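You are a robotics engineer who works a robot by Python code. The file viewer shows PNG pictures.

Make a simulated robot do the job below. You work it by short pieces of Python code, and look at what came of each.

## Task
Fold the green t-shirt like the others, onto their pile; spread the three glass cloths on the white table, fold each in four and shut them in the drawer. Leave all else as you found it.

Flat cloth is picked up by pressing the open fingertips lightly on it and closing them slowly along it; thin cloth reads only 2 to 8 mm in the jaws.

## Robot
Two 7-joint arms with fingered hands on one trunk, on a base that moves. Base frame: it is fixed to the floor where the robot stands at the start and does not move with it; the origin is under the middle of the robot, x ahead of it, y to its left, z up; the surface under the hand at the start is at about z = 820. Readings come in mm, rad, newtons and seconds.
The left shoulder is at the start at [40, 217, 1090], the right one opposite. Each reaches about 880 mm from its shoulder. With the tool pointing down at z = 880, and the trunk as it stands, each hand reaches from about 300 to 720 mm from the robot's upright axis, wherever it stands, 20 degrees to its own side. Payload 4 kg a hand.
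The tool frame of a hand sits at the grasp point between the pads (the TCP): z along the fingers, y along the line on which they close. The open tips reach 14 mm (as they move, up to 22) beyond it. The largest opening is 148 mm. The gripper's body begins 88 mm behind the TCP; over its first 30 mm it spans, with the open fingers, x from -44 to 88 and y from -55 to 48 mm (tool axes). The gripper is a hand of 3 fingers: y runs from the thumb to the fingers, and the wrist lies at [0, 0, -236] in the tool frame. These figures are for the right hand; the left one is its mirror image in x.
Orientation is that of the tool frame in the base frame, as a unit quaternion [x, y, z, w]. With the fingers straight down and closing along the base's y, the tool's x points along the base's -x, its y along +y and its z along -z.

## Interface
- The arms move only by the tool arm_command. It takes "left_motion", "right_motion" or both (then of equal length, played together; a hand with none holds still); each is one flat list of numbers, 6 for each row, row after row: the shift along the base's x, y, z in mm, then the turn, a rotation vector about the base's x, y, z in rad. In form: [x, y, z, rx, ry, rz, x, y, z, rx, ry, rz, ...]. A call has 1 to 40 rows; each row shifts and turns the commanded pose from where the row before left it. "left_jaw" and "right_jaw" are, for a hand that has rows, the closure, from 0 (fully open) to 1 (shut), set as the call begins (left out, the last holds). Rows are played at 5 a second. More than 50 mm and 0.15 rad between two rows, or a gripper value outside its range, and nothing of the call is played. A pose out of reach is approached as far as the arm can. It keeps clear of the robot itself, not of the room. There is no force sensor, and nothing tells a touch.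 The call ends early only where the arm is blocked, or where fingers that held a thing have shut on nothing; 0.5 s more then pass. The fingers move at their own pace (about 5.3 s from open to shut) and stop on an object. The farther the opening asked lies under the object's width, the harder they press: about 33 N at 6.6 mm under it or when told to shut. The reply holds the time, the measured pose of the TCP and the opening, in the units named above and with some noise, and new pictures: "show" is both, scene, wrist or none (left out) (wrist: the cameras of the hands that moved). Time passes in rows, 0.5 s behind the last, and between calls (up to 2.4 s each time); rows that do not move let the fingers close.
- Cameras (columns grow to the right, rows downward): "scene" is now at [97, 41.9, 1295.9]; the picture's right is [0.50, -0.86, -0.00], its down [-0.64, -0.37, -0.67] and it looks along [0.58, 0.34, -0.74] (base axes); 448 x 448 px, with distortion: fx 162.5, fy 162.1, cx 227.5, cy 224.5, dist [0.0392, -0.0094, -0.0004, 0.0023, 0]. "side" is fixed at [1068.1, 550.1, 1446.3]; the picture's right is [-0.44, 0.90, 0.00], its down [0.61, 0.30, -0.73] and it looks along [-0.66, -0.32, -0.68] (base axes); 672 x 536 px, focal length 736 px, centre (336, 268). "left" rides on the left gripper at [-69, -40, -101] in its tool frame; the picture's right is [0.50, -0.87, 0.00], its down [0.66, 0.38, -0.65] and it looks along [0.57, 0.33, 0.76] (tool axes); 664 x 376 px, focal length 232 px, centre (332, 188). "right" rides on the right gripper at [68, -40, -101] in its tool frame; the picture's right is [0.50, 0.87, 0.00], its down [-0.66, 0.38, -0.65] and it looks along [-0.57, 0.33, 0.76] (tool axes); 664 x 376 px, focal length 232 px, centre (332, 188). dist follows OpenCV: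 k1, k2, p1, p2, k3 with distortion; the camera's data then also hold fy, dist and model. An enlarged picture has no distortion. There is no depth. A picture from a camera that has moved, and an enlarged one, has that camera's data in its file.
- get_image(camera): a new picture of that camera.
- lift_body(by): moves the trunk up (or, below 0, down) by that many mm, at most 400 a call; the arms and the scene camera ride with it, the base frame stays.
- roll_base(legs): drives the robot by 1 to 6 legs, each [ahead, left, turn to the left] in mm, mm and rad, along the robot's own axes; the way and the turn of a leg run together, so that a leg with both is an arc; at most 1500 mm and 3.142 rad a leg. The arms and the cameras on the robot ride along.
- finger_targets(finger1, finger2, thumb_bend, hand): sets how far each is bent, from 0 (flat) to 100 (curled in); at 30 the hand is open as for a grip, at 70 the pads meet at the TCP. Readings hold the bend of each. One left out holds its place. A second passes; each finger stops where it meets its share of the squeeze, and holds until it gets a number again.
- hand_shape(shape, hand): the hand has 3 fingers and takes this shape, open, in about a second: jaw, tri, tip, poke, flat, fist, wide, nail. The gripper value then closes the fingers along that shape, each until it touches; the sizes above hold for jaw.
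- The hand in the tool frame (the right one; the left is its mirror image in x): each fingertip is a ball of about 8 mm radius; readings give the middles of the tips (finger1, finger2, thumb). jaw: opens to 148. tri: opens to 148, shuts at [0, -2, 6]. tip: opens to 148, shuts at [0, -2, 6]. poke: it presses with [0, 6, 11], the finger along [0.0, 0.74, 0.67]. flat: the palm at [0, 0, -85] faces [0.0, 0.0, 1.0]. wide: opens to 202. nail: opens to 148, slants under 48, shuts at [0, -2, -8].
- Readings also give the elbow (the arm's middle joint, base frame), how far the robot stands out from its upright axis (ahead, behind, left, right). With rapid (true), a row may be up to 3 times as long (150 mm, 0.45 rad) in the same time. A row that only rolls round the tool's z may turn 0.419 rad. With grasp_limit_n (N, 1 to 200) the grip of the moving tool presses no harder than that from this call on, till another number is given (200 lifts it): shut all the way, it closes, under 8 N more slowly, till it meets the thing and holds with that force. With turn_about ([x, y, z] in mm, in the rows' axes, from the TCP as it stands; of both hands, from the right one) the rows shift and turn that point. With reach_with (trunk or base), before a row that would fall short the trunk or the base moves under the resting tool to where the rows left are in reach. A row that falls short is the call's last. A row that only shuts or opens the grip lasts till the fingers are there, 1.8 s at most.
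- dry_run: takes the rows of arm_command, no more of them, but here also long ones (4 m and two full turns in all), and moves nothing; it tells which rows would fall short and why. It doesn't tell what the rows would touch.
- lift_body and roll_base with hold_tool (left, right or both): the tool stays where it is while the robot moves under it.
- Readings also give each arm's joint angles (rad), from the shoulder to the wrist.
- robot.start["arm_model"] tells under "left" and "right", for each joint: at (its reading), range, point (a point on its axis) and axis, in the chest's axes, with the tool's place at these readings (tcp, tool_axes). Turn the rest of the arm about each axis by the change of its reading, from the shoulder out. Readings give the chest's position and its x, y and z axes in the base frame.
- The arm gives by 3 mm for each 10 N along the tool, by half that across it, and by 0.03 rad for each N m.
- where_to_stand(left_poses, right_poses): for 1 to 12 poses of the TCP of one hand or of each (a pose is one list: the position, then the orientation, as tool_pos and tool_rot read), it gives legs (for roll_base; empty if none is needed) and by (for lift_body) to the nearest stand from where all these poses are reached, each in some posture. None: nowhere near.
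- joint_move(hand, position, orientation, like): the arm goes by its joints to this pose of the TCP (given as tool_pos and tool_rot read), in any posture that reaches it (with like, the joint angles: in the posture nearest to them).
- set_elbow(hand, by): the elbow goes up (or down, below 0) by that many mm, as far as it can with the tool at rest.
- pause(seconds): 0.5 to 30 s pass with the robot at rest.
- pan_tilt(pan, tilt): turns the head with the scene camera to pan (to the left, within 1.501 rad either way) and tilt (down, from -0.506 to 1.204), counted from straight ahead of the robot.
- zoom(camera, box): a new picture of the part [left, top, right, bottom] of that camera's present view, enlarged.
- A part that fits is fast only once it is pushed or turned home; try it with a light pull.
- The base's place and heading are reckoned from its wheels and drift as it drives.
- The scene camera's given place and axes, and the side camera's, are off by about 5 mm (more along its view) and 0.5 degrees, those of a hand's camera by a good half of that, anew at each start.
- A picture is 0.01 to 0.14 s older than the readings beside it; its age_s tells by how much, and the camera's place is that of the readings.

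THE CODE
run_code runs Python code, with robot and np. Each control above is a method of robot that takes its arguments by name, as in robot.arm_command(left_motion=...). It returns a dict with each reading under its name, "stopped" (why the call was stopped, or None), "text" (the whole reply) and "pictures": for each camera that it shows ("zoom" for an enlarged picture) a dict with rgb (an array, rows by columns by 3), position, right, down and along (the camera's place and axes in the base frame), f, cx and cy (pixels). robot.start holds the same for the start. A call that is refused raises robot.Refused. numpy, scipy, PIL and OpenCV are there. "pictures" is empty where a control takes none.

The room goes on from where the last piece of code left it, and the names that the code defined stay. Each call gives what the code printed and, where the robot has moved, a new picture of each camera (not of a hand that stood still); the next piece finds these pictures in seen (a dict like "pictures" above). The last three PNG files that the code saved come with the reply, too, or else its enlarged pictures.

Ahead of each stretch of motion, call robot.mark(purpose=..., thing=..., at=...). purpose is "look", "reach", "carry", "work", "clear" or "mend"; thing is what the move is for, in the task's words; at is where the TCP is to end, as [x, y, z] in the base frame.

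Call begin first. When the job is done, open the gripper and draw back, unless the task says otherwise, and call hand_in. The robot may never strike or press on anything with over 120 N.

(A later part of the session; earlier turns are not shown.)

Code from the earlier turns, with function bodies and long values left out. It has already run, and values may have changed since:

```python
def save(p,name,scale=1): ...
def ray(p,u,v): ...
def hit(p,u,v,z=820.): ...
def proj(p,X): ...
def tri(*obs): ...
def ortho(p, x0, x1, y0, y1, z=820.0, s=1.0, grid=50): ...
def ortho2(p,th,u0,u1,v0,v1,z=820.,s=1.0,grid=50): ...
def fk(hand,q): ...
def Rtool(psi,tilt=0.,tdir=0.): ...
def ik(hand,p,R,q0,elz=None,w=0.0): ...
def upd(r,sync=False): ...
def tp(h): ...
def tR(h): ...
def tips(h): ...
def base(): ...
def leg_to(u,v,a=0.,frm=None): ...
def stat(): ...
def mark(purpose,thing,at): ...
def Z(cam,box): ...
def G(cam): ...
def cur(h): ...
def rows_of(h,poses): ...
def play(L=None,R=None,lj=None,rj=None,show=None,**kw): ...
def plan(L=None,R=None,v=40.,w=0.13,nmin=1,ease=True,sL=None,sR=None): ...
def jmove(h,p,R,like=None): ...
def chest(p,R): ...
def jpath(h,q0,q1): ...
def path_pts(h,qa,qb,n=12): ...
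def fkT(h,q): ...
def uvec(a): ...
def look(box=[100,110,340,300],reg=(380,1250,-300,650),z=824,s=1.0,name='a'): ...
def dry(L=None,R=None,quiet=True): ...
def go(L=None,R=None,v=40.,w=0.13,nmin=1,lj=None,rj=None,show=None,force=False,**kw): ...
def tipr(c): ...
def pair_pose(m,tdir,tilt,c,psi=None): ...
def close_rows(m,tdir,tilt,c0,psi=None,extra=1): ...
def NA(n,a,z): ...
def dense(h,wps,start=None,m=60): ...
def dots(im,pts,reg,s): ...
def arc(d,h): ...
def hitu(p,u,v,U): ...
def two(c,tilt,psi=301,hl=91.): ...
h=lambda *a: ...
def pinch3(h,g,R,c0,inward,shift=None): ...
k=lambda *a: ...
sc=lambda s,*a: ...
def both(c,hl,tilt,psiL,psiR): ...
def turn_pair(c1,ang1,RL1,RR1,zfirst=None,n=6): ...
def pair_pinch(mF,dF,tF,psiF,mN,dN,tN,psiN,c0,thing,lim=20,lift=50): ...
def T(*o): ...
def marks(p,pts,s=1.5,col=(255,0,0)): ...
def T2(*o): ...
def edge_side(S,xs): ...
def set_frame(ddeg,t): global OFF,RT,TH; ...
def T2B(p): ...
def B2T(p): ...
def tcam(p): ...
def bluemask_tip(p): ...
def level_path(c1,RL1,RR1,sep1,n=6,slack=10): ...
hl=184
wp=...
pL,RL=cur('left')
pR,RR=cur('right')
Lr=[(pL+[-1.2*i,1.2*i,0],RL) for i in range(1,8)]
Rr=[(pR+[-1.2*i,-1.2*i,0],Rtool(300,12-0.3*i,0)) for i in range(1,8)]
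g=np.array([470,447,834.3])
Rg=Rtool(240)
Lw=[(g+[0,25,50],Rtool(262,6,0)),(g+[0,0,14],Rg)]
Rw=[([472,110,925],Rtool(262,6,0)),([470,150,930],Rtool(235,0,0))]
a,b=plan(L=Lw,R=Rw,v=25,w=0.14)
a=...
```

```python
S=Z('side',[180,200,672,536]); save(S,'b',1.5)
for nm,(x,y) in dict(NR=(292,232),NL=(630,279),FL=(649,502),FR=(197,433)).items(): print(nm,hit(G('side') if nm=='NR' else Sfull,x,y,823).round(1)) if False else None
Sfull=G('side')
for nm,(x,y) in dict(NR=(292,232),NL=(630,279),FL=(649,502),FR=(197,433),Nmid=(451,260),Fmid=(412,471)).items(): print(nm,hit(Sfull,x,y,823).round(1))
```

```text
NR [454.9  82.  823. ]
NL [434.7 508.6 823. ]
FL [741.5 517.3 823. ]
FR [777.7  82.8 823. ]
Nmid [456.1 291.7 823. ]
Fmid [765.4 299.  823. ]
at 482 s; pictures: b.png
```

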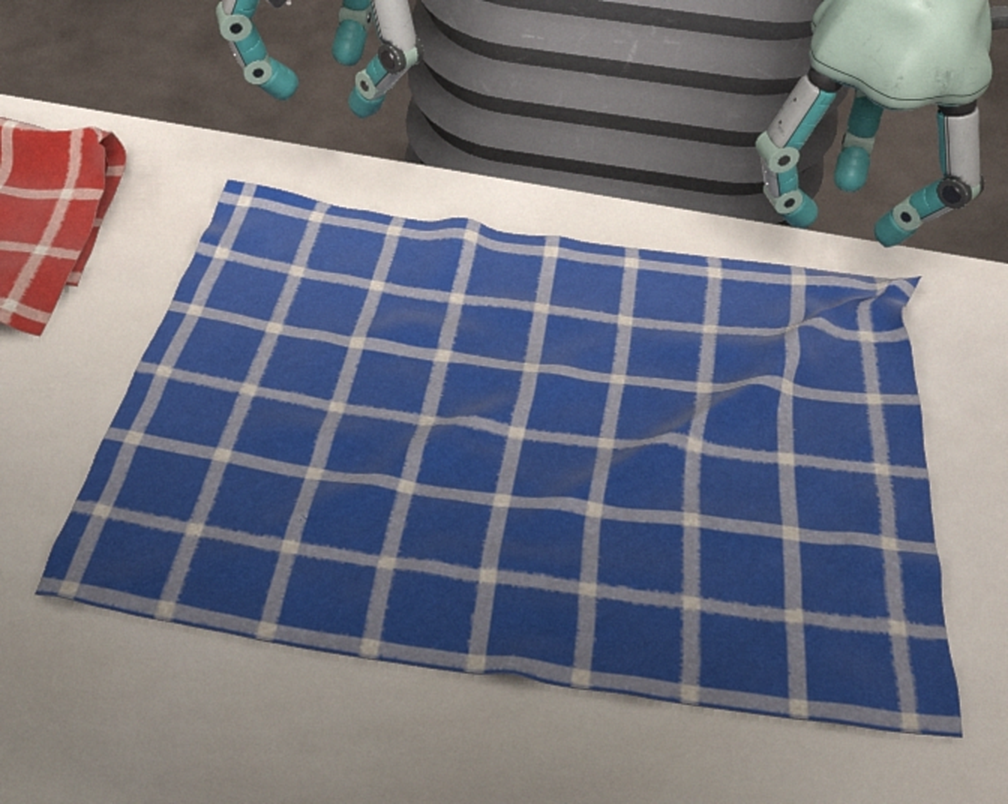

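```python
mF=np.array([733,301,828.3]); mN=np.array([485,295,828.3]); cc=0.675
gF=pair_pose(mF,0,12,cc,181); gN=pair_pose(mN,180,4,cc,121)
mark('reach','blue glass cloth (middle of the long edges)',gF[0])
Lw=[([600,420,910],Rtool(212,6,0)),(gF[0]+[0,0,35],gF[1])]
Rw=[([472,205,915],Rtool(178,2,180)),(gN[0]+[0,0,35],gN[1])]
go(L=Lw,R=Rw,v=38,w=0.145,lj=cc,rj=cc); stat()
def tipmarks(h,m,td,c): 
    r=tipr(c); return [m+uvec(td+90)*r*0.866-[0,0,6],m-uvec(td+90)*r*0.866-[0,0,6],m-[0,0,6]]
save(marks(G('left'),tipmarks('left',mF,0,cc)),'a'); save(marks(G('right'),tipmarks('right',mN,180,cc)),'b'); save(G('side'),'c',1.3)
```

```text
t 486.2 stopped None base [106.32 302.35   0.02] chest 1221.4
left tcp [749.74 299.16 872.6 ] cmd [747.43 301.   872.5 ] open 47.7 bend [57.0, 57.0, 57.0] q [1.47, -0.009, -1.834, 0.904, 1.869, -1.346, -1.854]
right tcp [469.12 293.04 869.8 ] cmd [469.43 295.   870.4 ] open 48.9 bend [57.0, 57.0, 57.0] q [1.166, 0.304, -1.478, 1.995, -2.583, 2.086, 2.009]
at 486 s; pictures: scene, right, left, side, a.png, b.png, c.png
```

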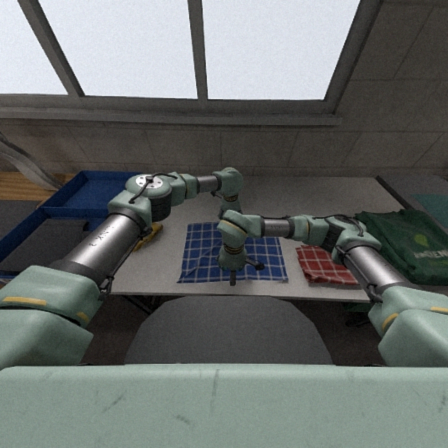

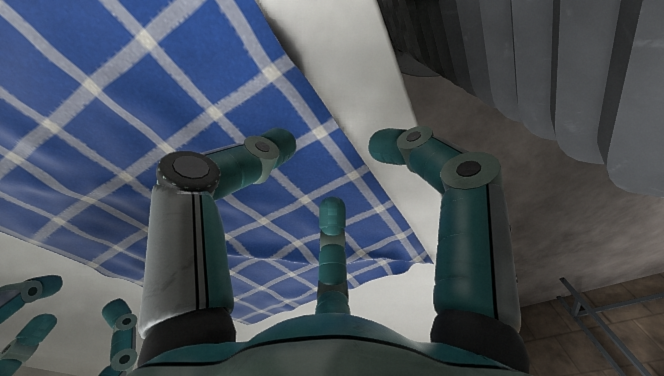

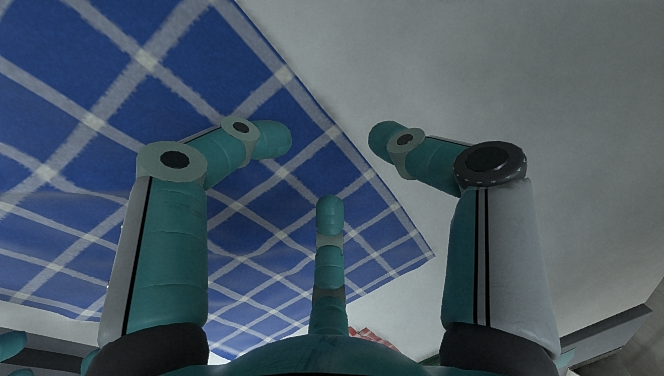

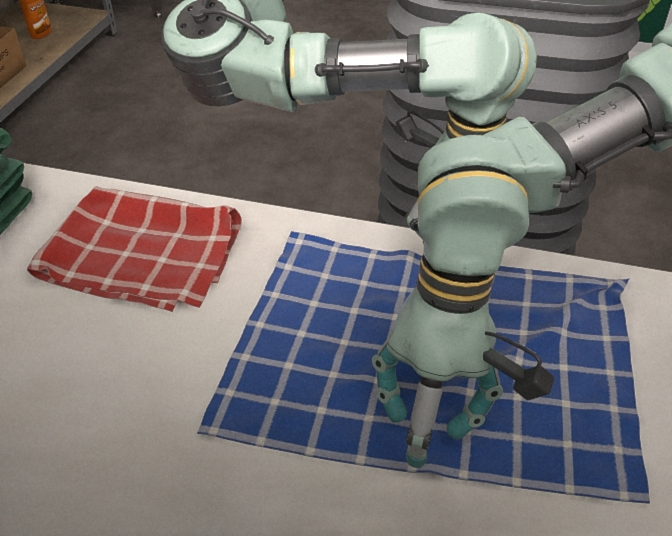

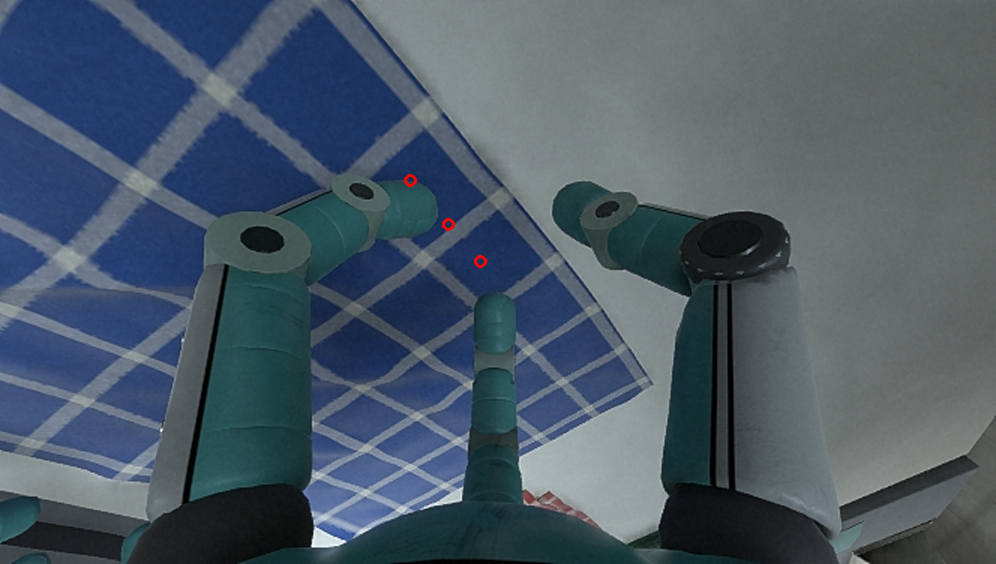

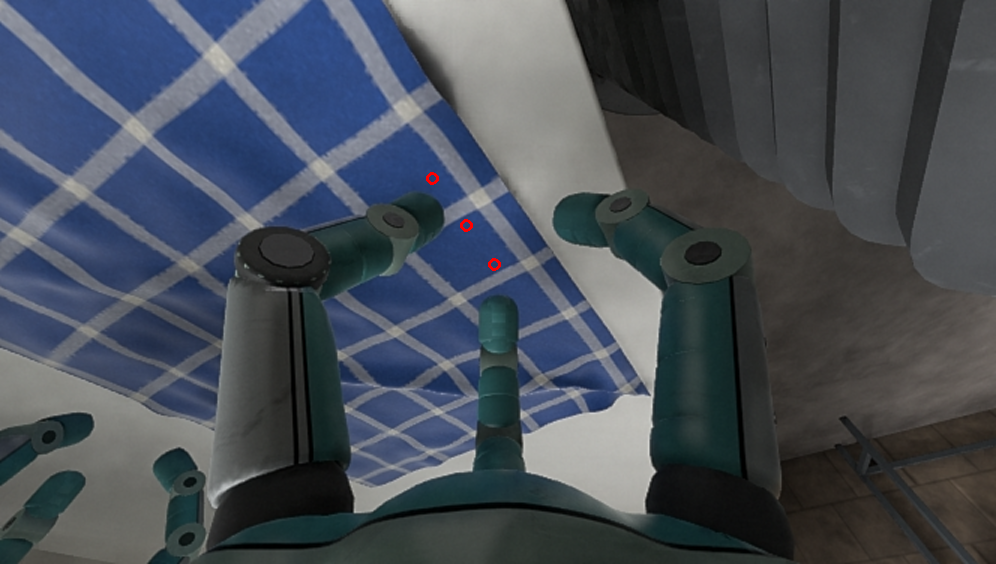

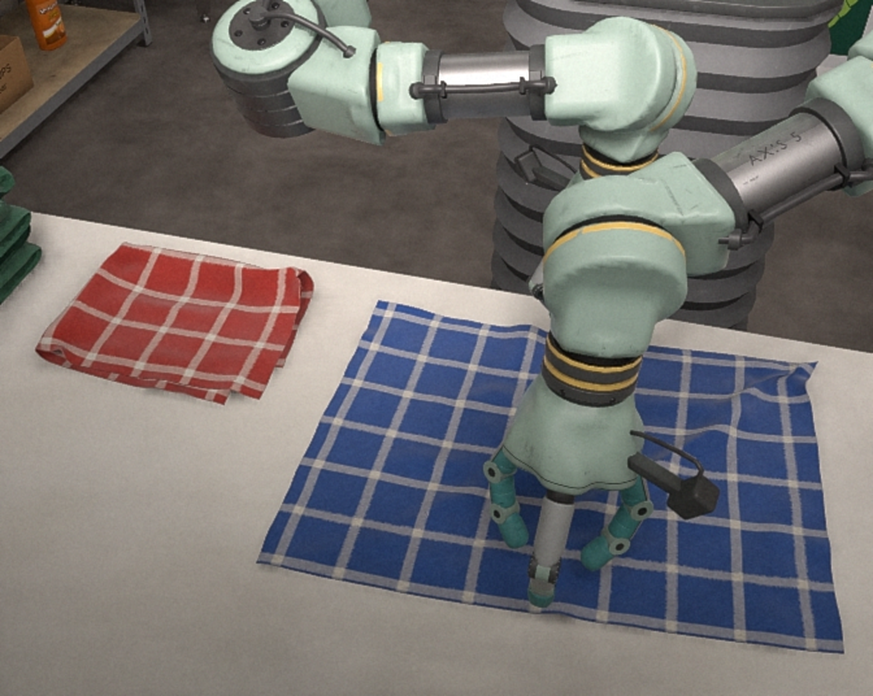

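```python
pair_pinch(mF+[-1,1.5,0],0,12,181,mN+[0,1,0],180,4,121,cc,'blue glass cloth',lim=20,lift=50)
save(G('left'),'a',1.3); save(G('right'),'b',1.3); save(G('side'),'c',1.3)
```

```text
[[735.88 327.69 829.28]
 [733.5  273.55 830.13]
 [781.15 299.33 840.49]] [[438.15 293.74 832.7 ]
 [484.38 322.03 830.99]
 [485.56 266.29 830.23]]
t 490.0 stopped None base [106.32 302.35   0.02] chest 1221.8
left tcp [737.55 301.44 837.7 ] cmd [734.67 302.5  835.  ] open 0.0 bend [69.0, 69.0, 70.0] q [1.414, 0.005, -1.852, 0.937, 1.792, -1.286, -1.831]
right tcp [480.85 293.98 836.7 ] cmd [481.43 296.   834.56] open 0.0 bend [69.0, 69.0, 70.0] q [1.145, 0.304, -1.541, 1.908, -2.567, 1.962, 2.009]
t 491.5 stopped None base [106.32 302.35   0.02] chest 1221.7
left tcp [736.76 300.97 884.8 ] cmd [734.67 302.5  885.  ] open 0.0 bend [69.0, 69.0, 70.0] q [1.496, 0.037, -1.824, 1.03, 1.852, -1.374, -1.766]
right tcp [480.98 293.55 884.6 ] cmd [481.43 296.   884.56] open 0.0 bend [69.0, 69.0, 70.0] q [1.23, 0.304, -1.499, 1.97, -2.503, 2.04, 2.019]
at 492 s; pictures: scene, right, left, side, a.png, b.png, c.png
```

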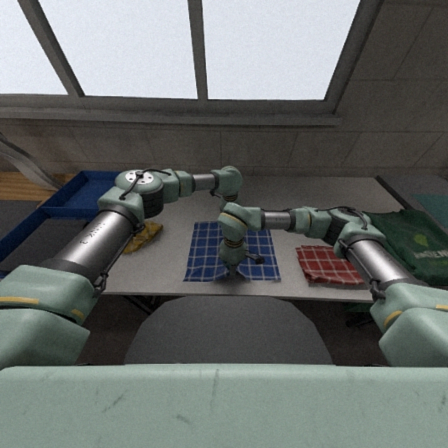

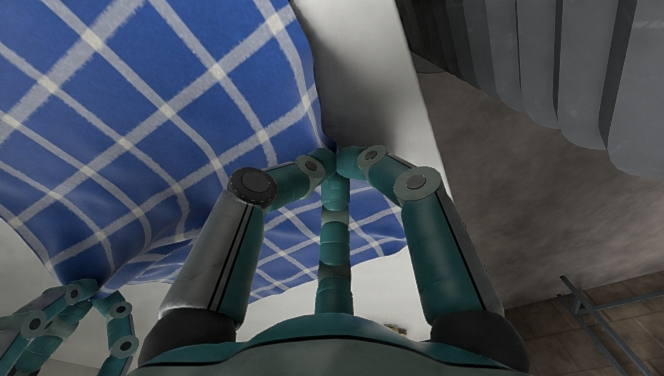

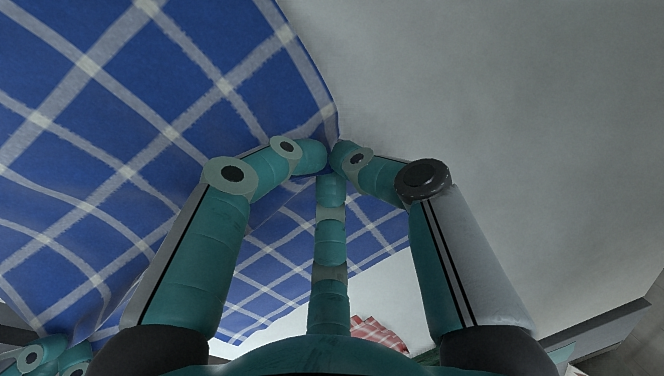

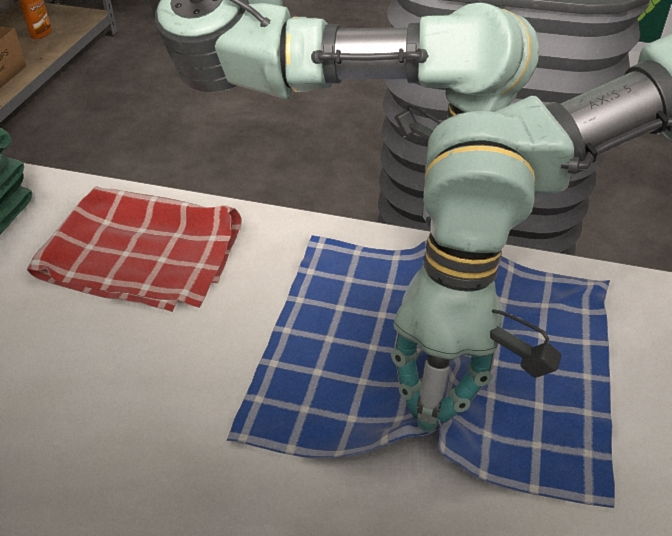

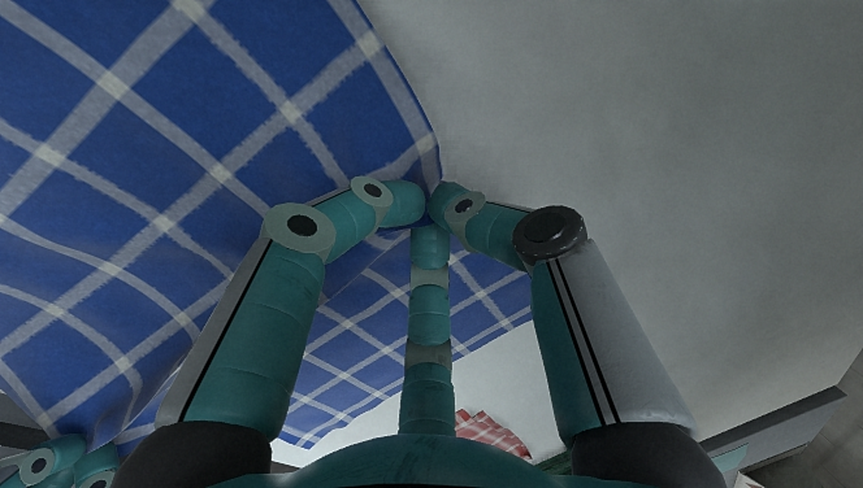

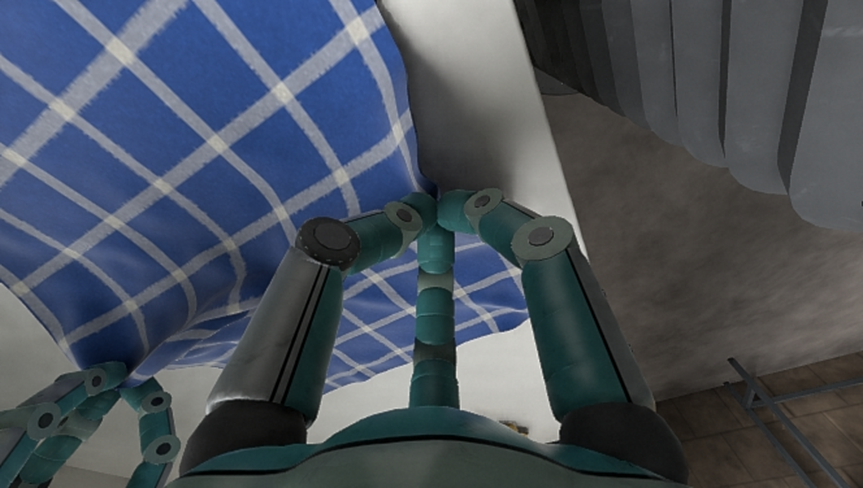

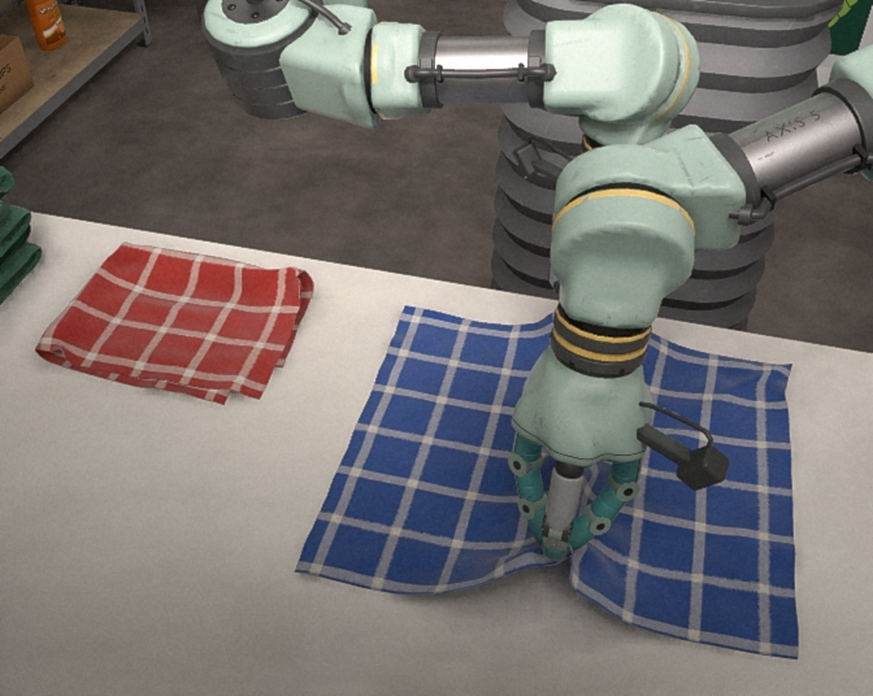

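```python
Lw,Rw,hl=turn_pair([745,260,1080],90,Rtool(270,22,0),Rtool(210,22,0),zfirst=1065)
a,b=plan(L=Lw,R=Rw,v=28,w=0.12); print(len(a),hl); assert dry(a,b)
mark('work','blue glass cloth (fold in half)',Lw[-1][0])
play(a,b); stat()
save(Z('scene',[150,130,320,290]),'a',1.8); save(G('side'),'c',1.3)
```

```text
21 126.66012190707254
t 499.3 stopped None base [106.32 302.35   0.02] chest 1220.3
left tcp [ 747.17  385.22 1080.4 ] cmd [ 745.    386.66 1080.  ] open 0.0 bend [69.0, 68.0, 70.0] q [2.007, 0.248, -2.061, 1.415, 2.028, -1.285, -0.155]
right tcp [ 745.02  131.06 1079.5 ] cmd [ 745.    133.34 1080.  ] open 0.0 bend [70.0, 69.0, 70.0] q [1.801, 0.579, -1.689, 1.531, -2.196, 1.641, -0.014]
at 500 s; pictures: scene, right, left, side, a.png, c.png
```

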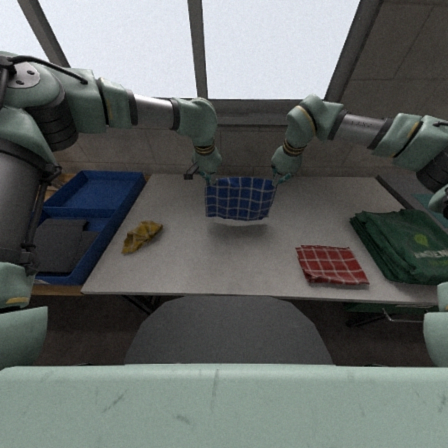

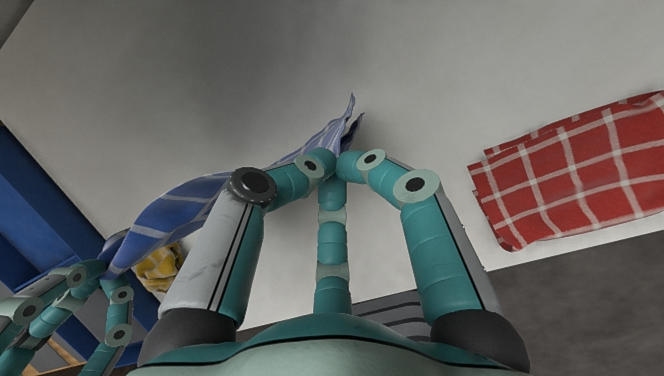

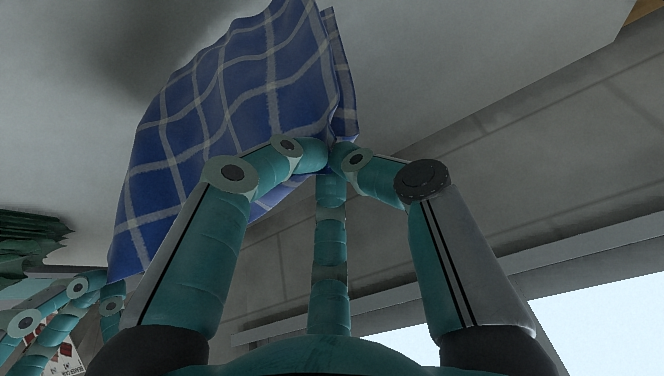

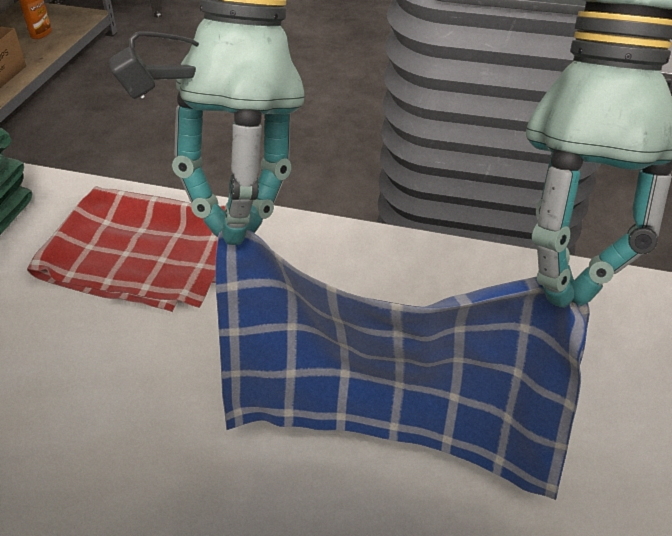

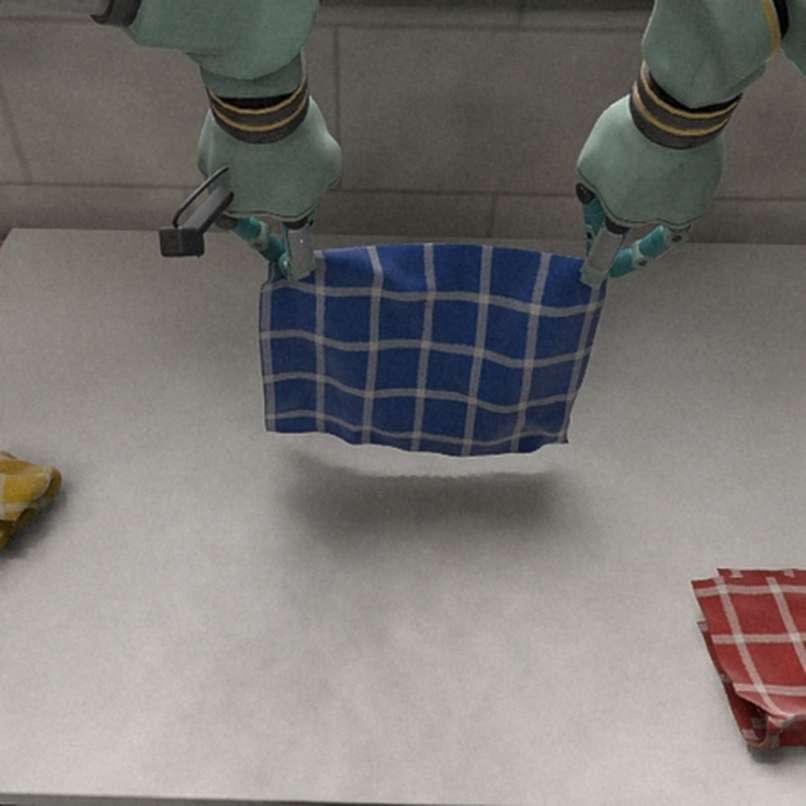

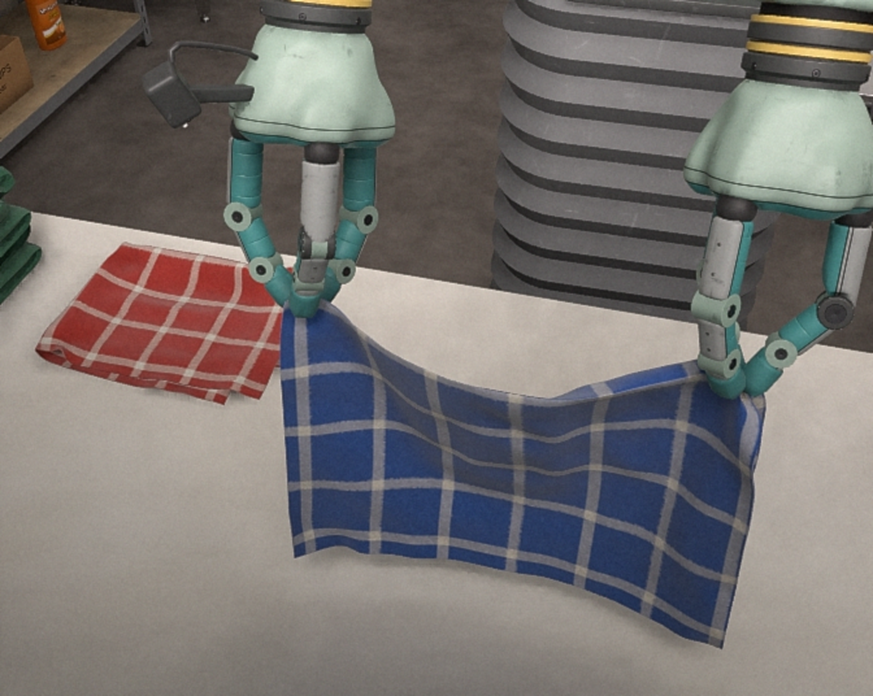

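```python
hl=132.5
wp=[([770,255,1035],23,210),([735,255,995],22,210),([640,255,912],20,210),([560,255,862],18,205),([515,255,847],16,200)]
Lw=[both(c,hl,t,270,pr)[0] for c,t,pr in wp]; Rw=[both(c,hl,t,270,pr)[1] for c,t,pr in wp]
a,b=plan(L=Lw,R=Rw,v=24); assert dry(a,b)
mark('work','blue glass cloth (fold in half, lay down)',Lw[-1][0])
play(a,b); stat()
p=look([150,180,320,310],(400,820,20,500),824,2.0,'a'); save(G('side'),'b',1.3); save(np.vstack([G('left')['rgb'],G('right')['rgb']]),'c',1.3)
```

```text
t 506.1 stopped None base [106.32 302.35   0.02] chest 1218.4
left tcp [517.05 386.11 847.5 ] cmd [515.  387.5 847. ] open 0.0 bend [69.0, 68.0, 70.0] q [1.644, 0.293, -2.22, 2.173, 1.311, -1.375, 0.836]
right tcp [513.96 119.94 846.2 ] cmd [515.  122.5 847. ] open 0.0 bend [70.0, 69.0, 70.0] q [1.316, 0.805, -1.822, 2.286, -2.779, 1.651, 0.785]
at 507 s; pictures: scene, right, left, side, a.png, b.png, c.png
```

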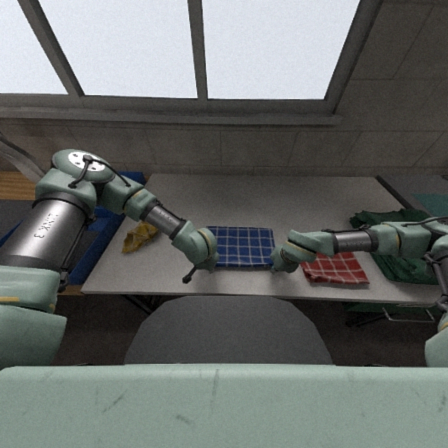

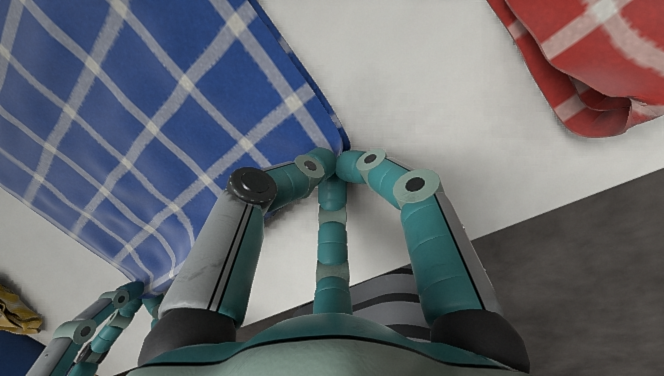

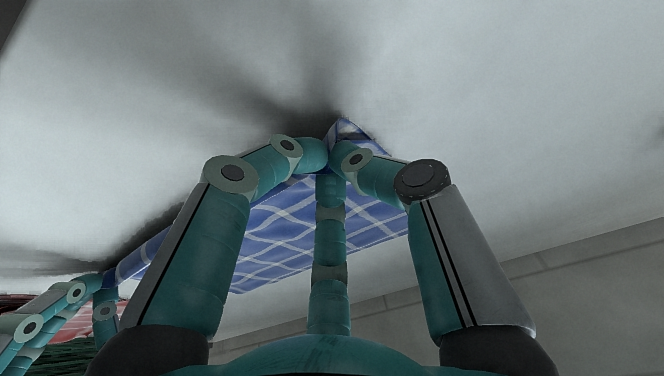

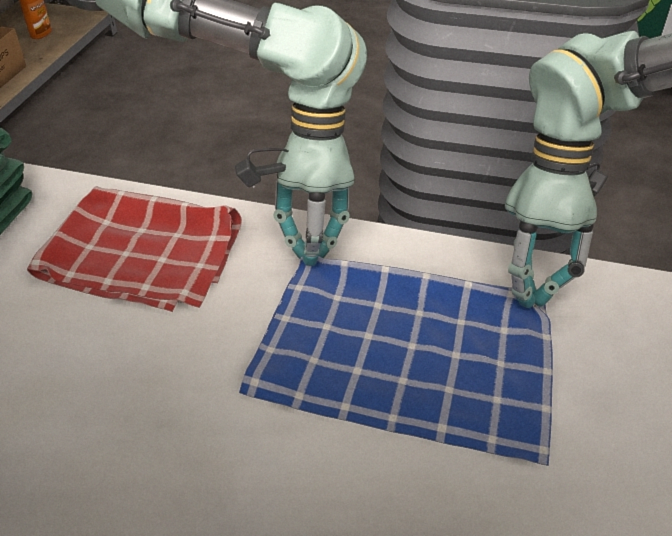

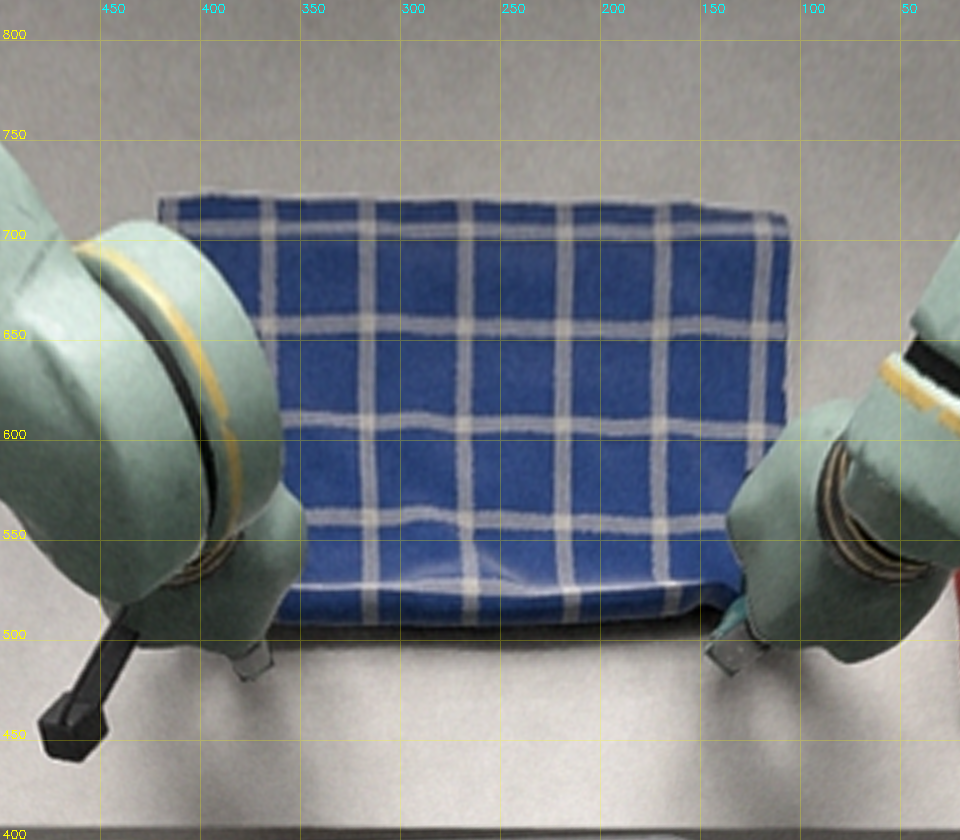

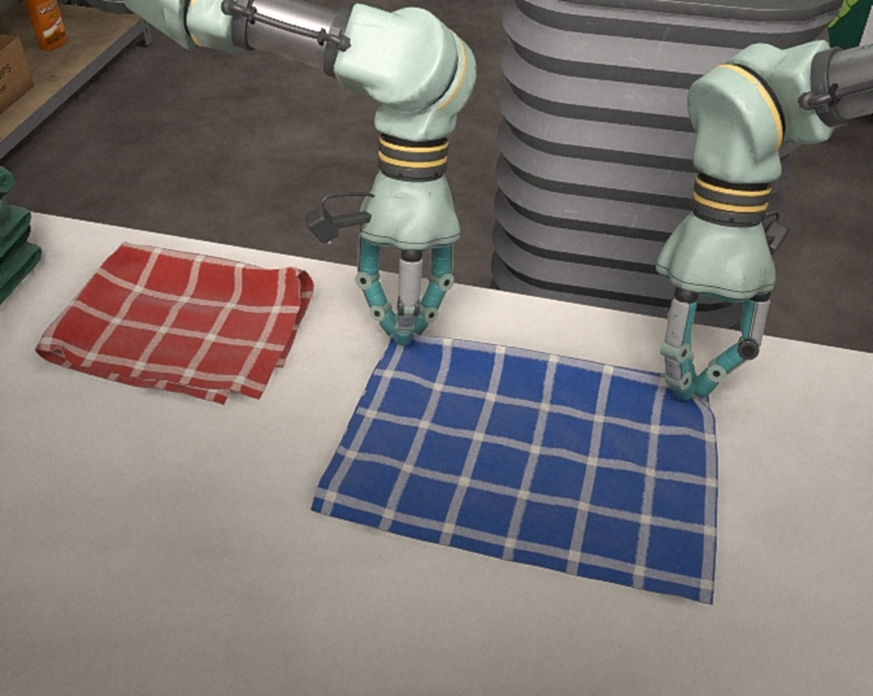

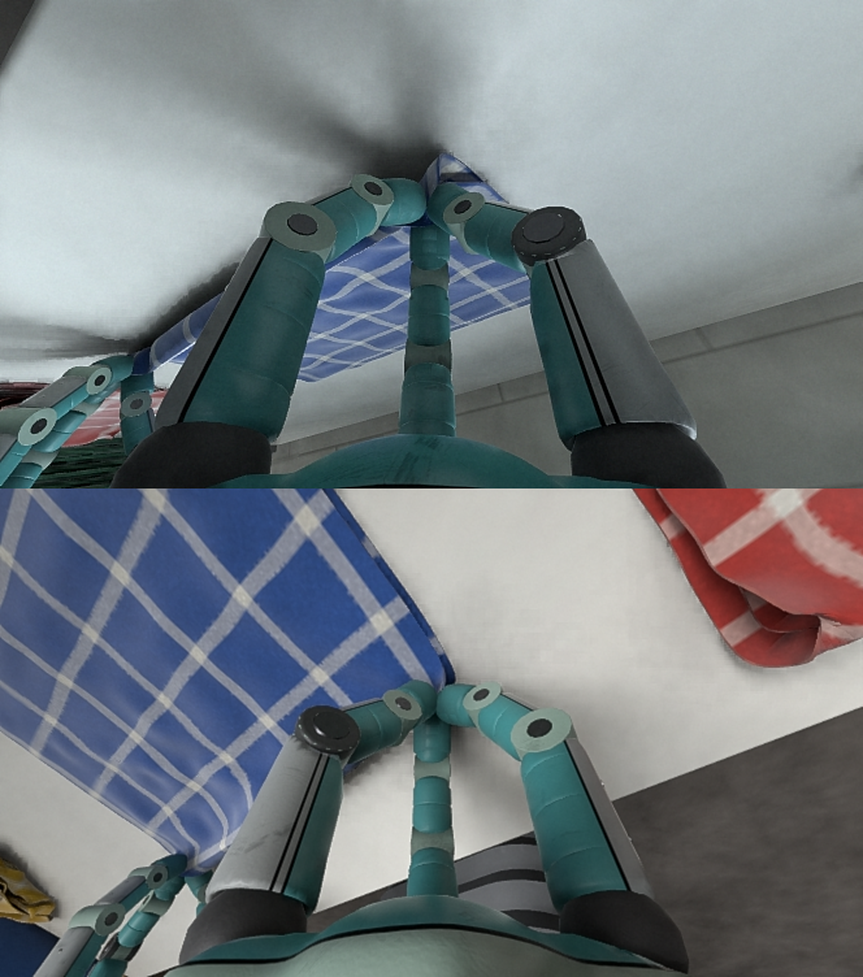

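```python
pL,RL=cur('left'); pR,RR=cur('right')
mark('clear','blue glass cloth',pL+[-15,15,50])
Lr=[(pL+[-1*i,0.3*i,0],RL) for i in range(1,8)]; Rr=[(pR+[-1*i,-0.3*i,0],Rtool(200,16-0.3*i,0)) for i in range(1,8)]
play(Lr,Rr,lj=0.74,rj=0.74)
mF=np.array([689,263,829.8]); mN=np.array([534,262,829.8]); cc=0.675
gF=pair_pose(mF,0,4,cc,180); gN=pair_pose(mN,0,0,cc,120)
gN=pair_pose(mN,180,1,cc,120)
go(L=[pL+[-22,12,12],pL+[-10,15,55]],R=[(pR+[-22,-8,12],Rtool(200,11,0)),(pR+[-15,-5,55],Rtool(195,8,0))],v=25)
p=look([150,180,320,310],(400,820,20,500),824,2.0,'a'); save(Z('side',[220,220,600,500]),'b',1.3)
mark('reach','blue glass cloth (middle of the folded cloth)',gF[0])
Lw=[([640,385,905],Rtool(225,8,0)),(gF[0]+[0,0,35],gF[1])]
Rw=[([500,180,905],Rtool(158,3,0)),(gN[0]+[0,0,35],gN[1])]
a,b=plan(L=Lw,R=Rw,v=36,w=0.145); print(dry(a,b))
```

```text
True
at 512 s; pictures: scene, right, left, side, a.png, b.png
```

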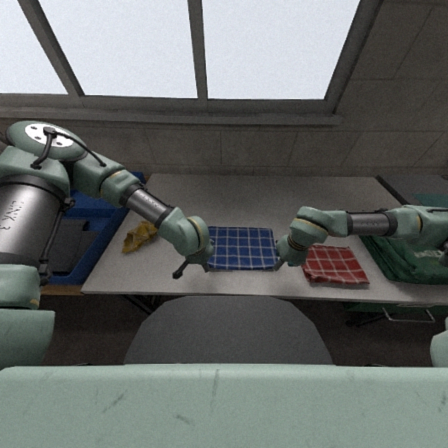

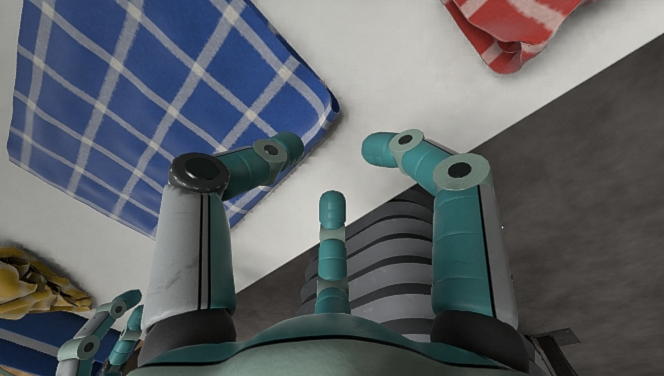

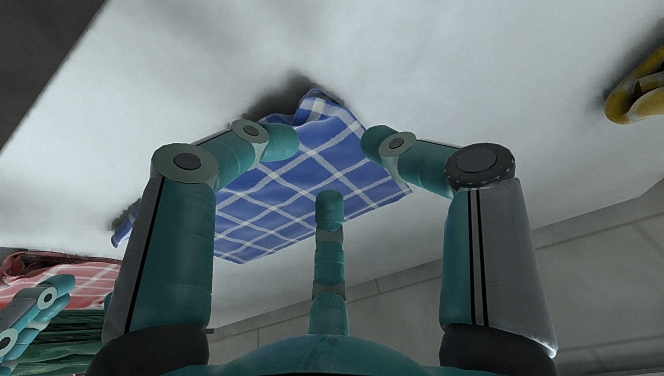

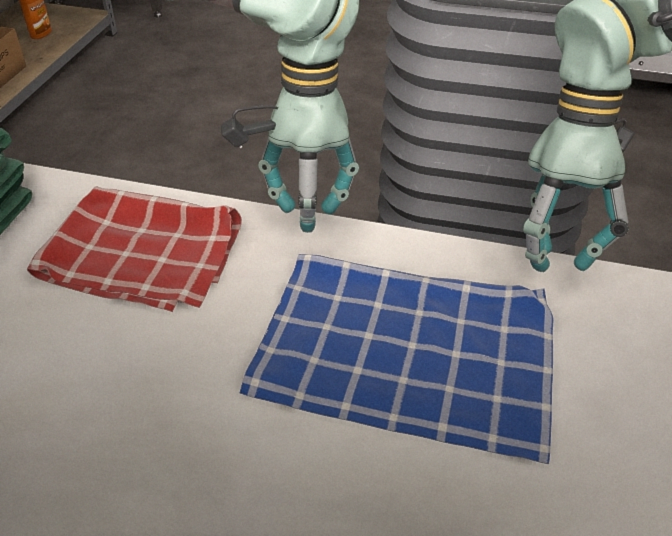

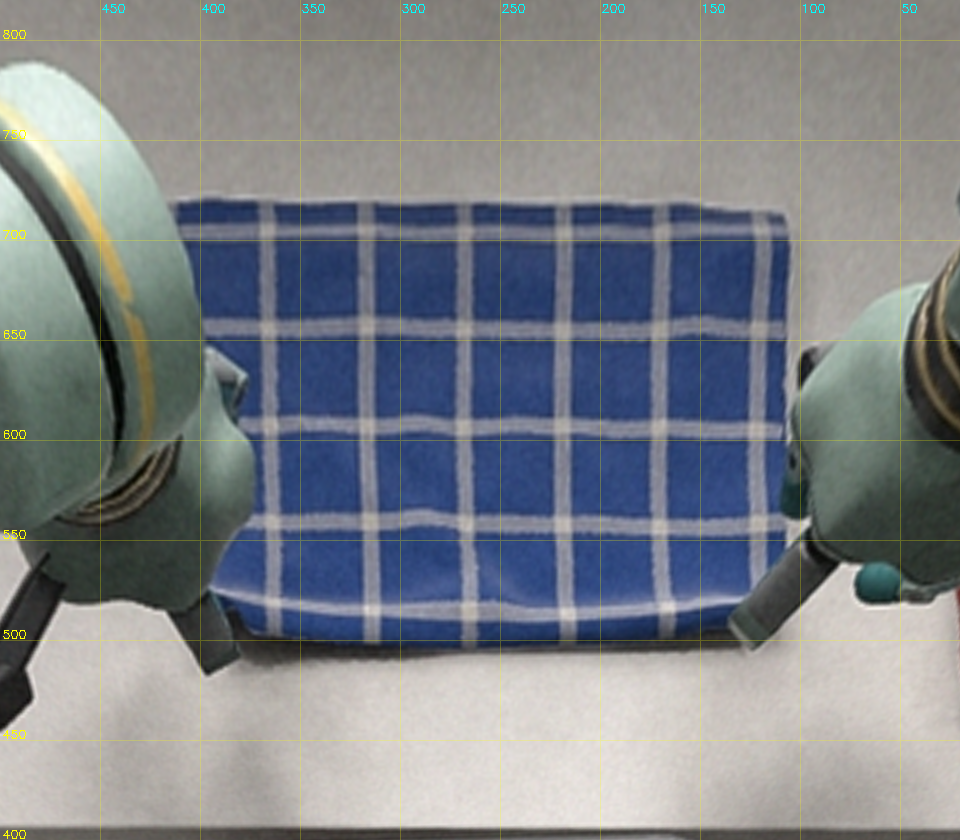

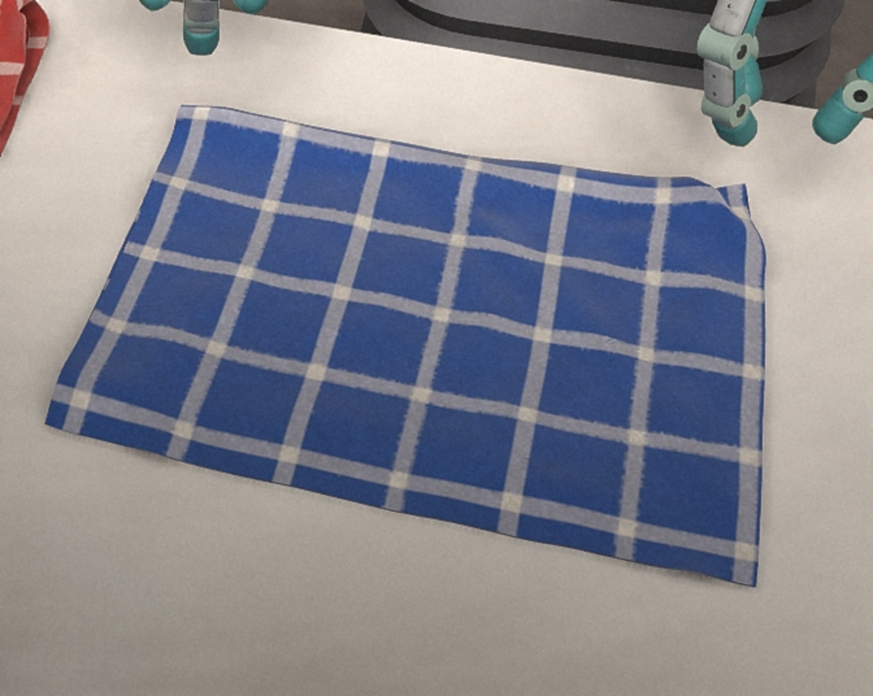

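```python
mF=np.array([680,260,828.8]); mN=np.array([526,260,828.8]); cc=0.675
gF=pair_pose(mF,0,2,cc,180); gN=pair_pose(mN,180,0.5,cc,120)
Lw=[([640,385,905],Rtool(225,6,0)),(gF[0]+[0,0,35],gF[1])]
Rw=[([497,180,905],Rtool(158,3,0)),(gN[0]+[0,0,35],gN[1])]
a,b=plan(L=Lw+[gF,pair_pose(mF,0,2,1,180)],R=Rw+[gN,pair_pose(mN,180,0.5,1,120)],v=36,w=0.145); assert dry(a,b)
go(L=Lw,R=Rw,v=36,w=0.145,lj=cc,rj=cc); stat()
save(marks(G('left'),tipmarks('left',mF,0,cc)),'a'); save(marks(G('right'),tipmarks('right',mN,180,cc)),'b'); save(G('side'),'c',1.3)
```

```text
t 514.7 stopped None base [106.32 302.35   0.02] chest 1220.9
left tcp [697.93 258.29 869.3 ] cmd [695.81 260.   870.36] open 49.0 bend [57.0, 57.0, 57.0] q [1.473, -0.099, -1.85, 0.853, 2.093, -1.484, -1.841]
right tcp [509.84 258.2  869.3 ] cmd [510.03 260.   869.94] open 47.5 bend [57.0, 57.0, 57.0] q [1.194, 0.4, -1.478, 1.97, -2.585, 2.025, 1.943]
at 515 s; pictures: scene, right, left, side, a.png, b.png, c.png
```

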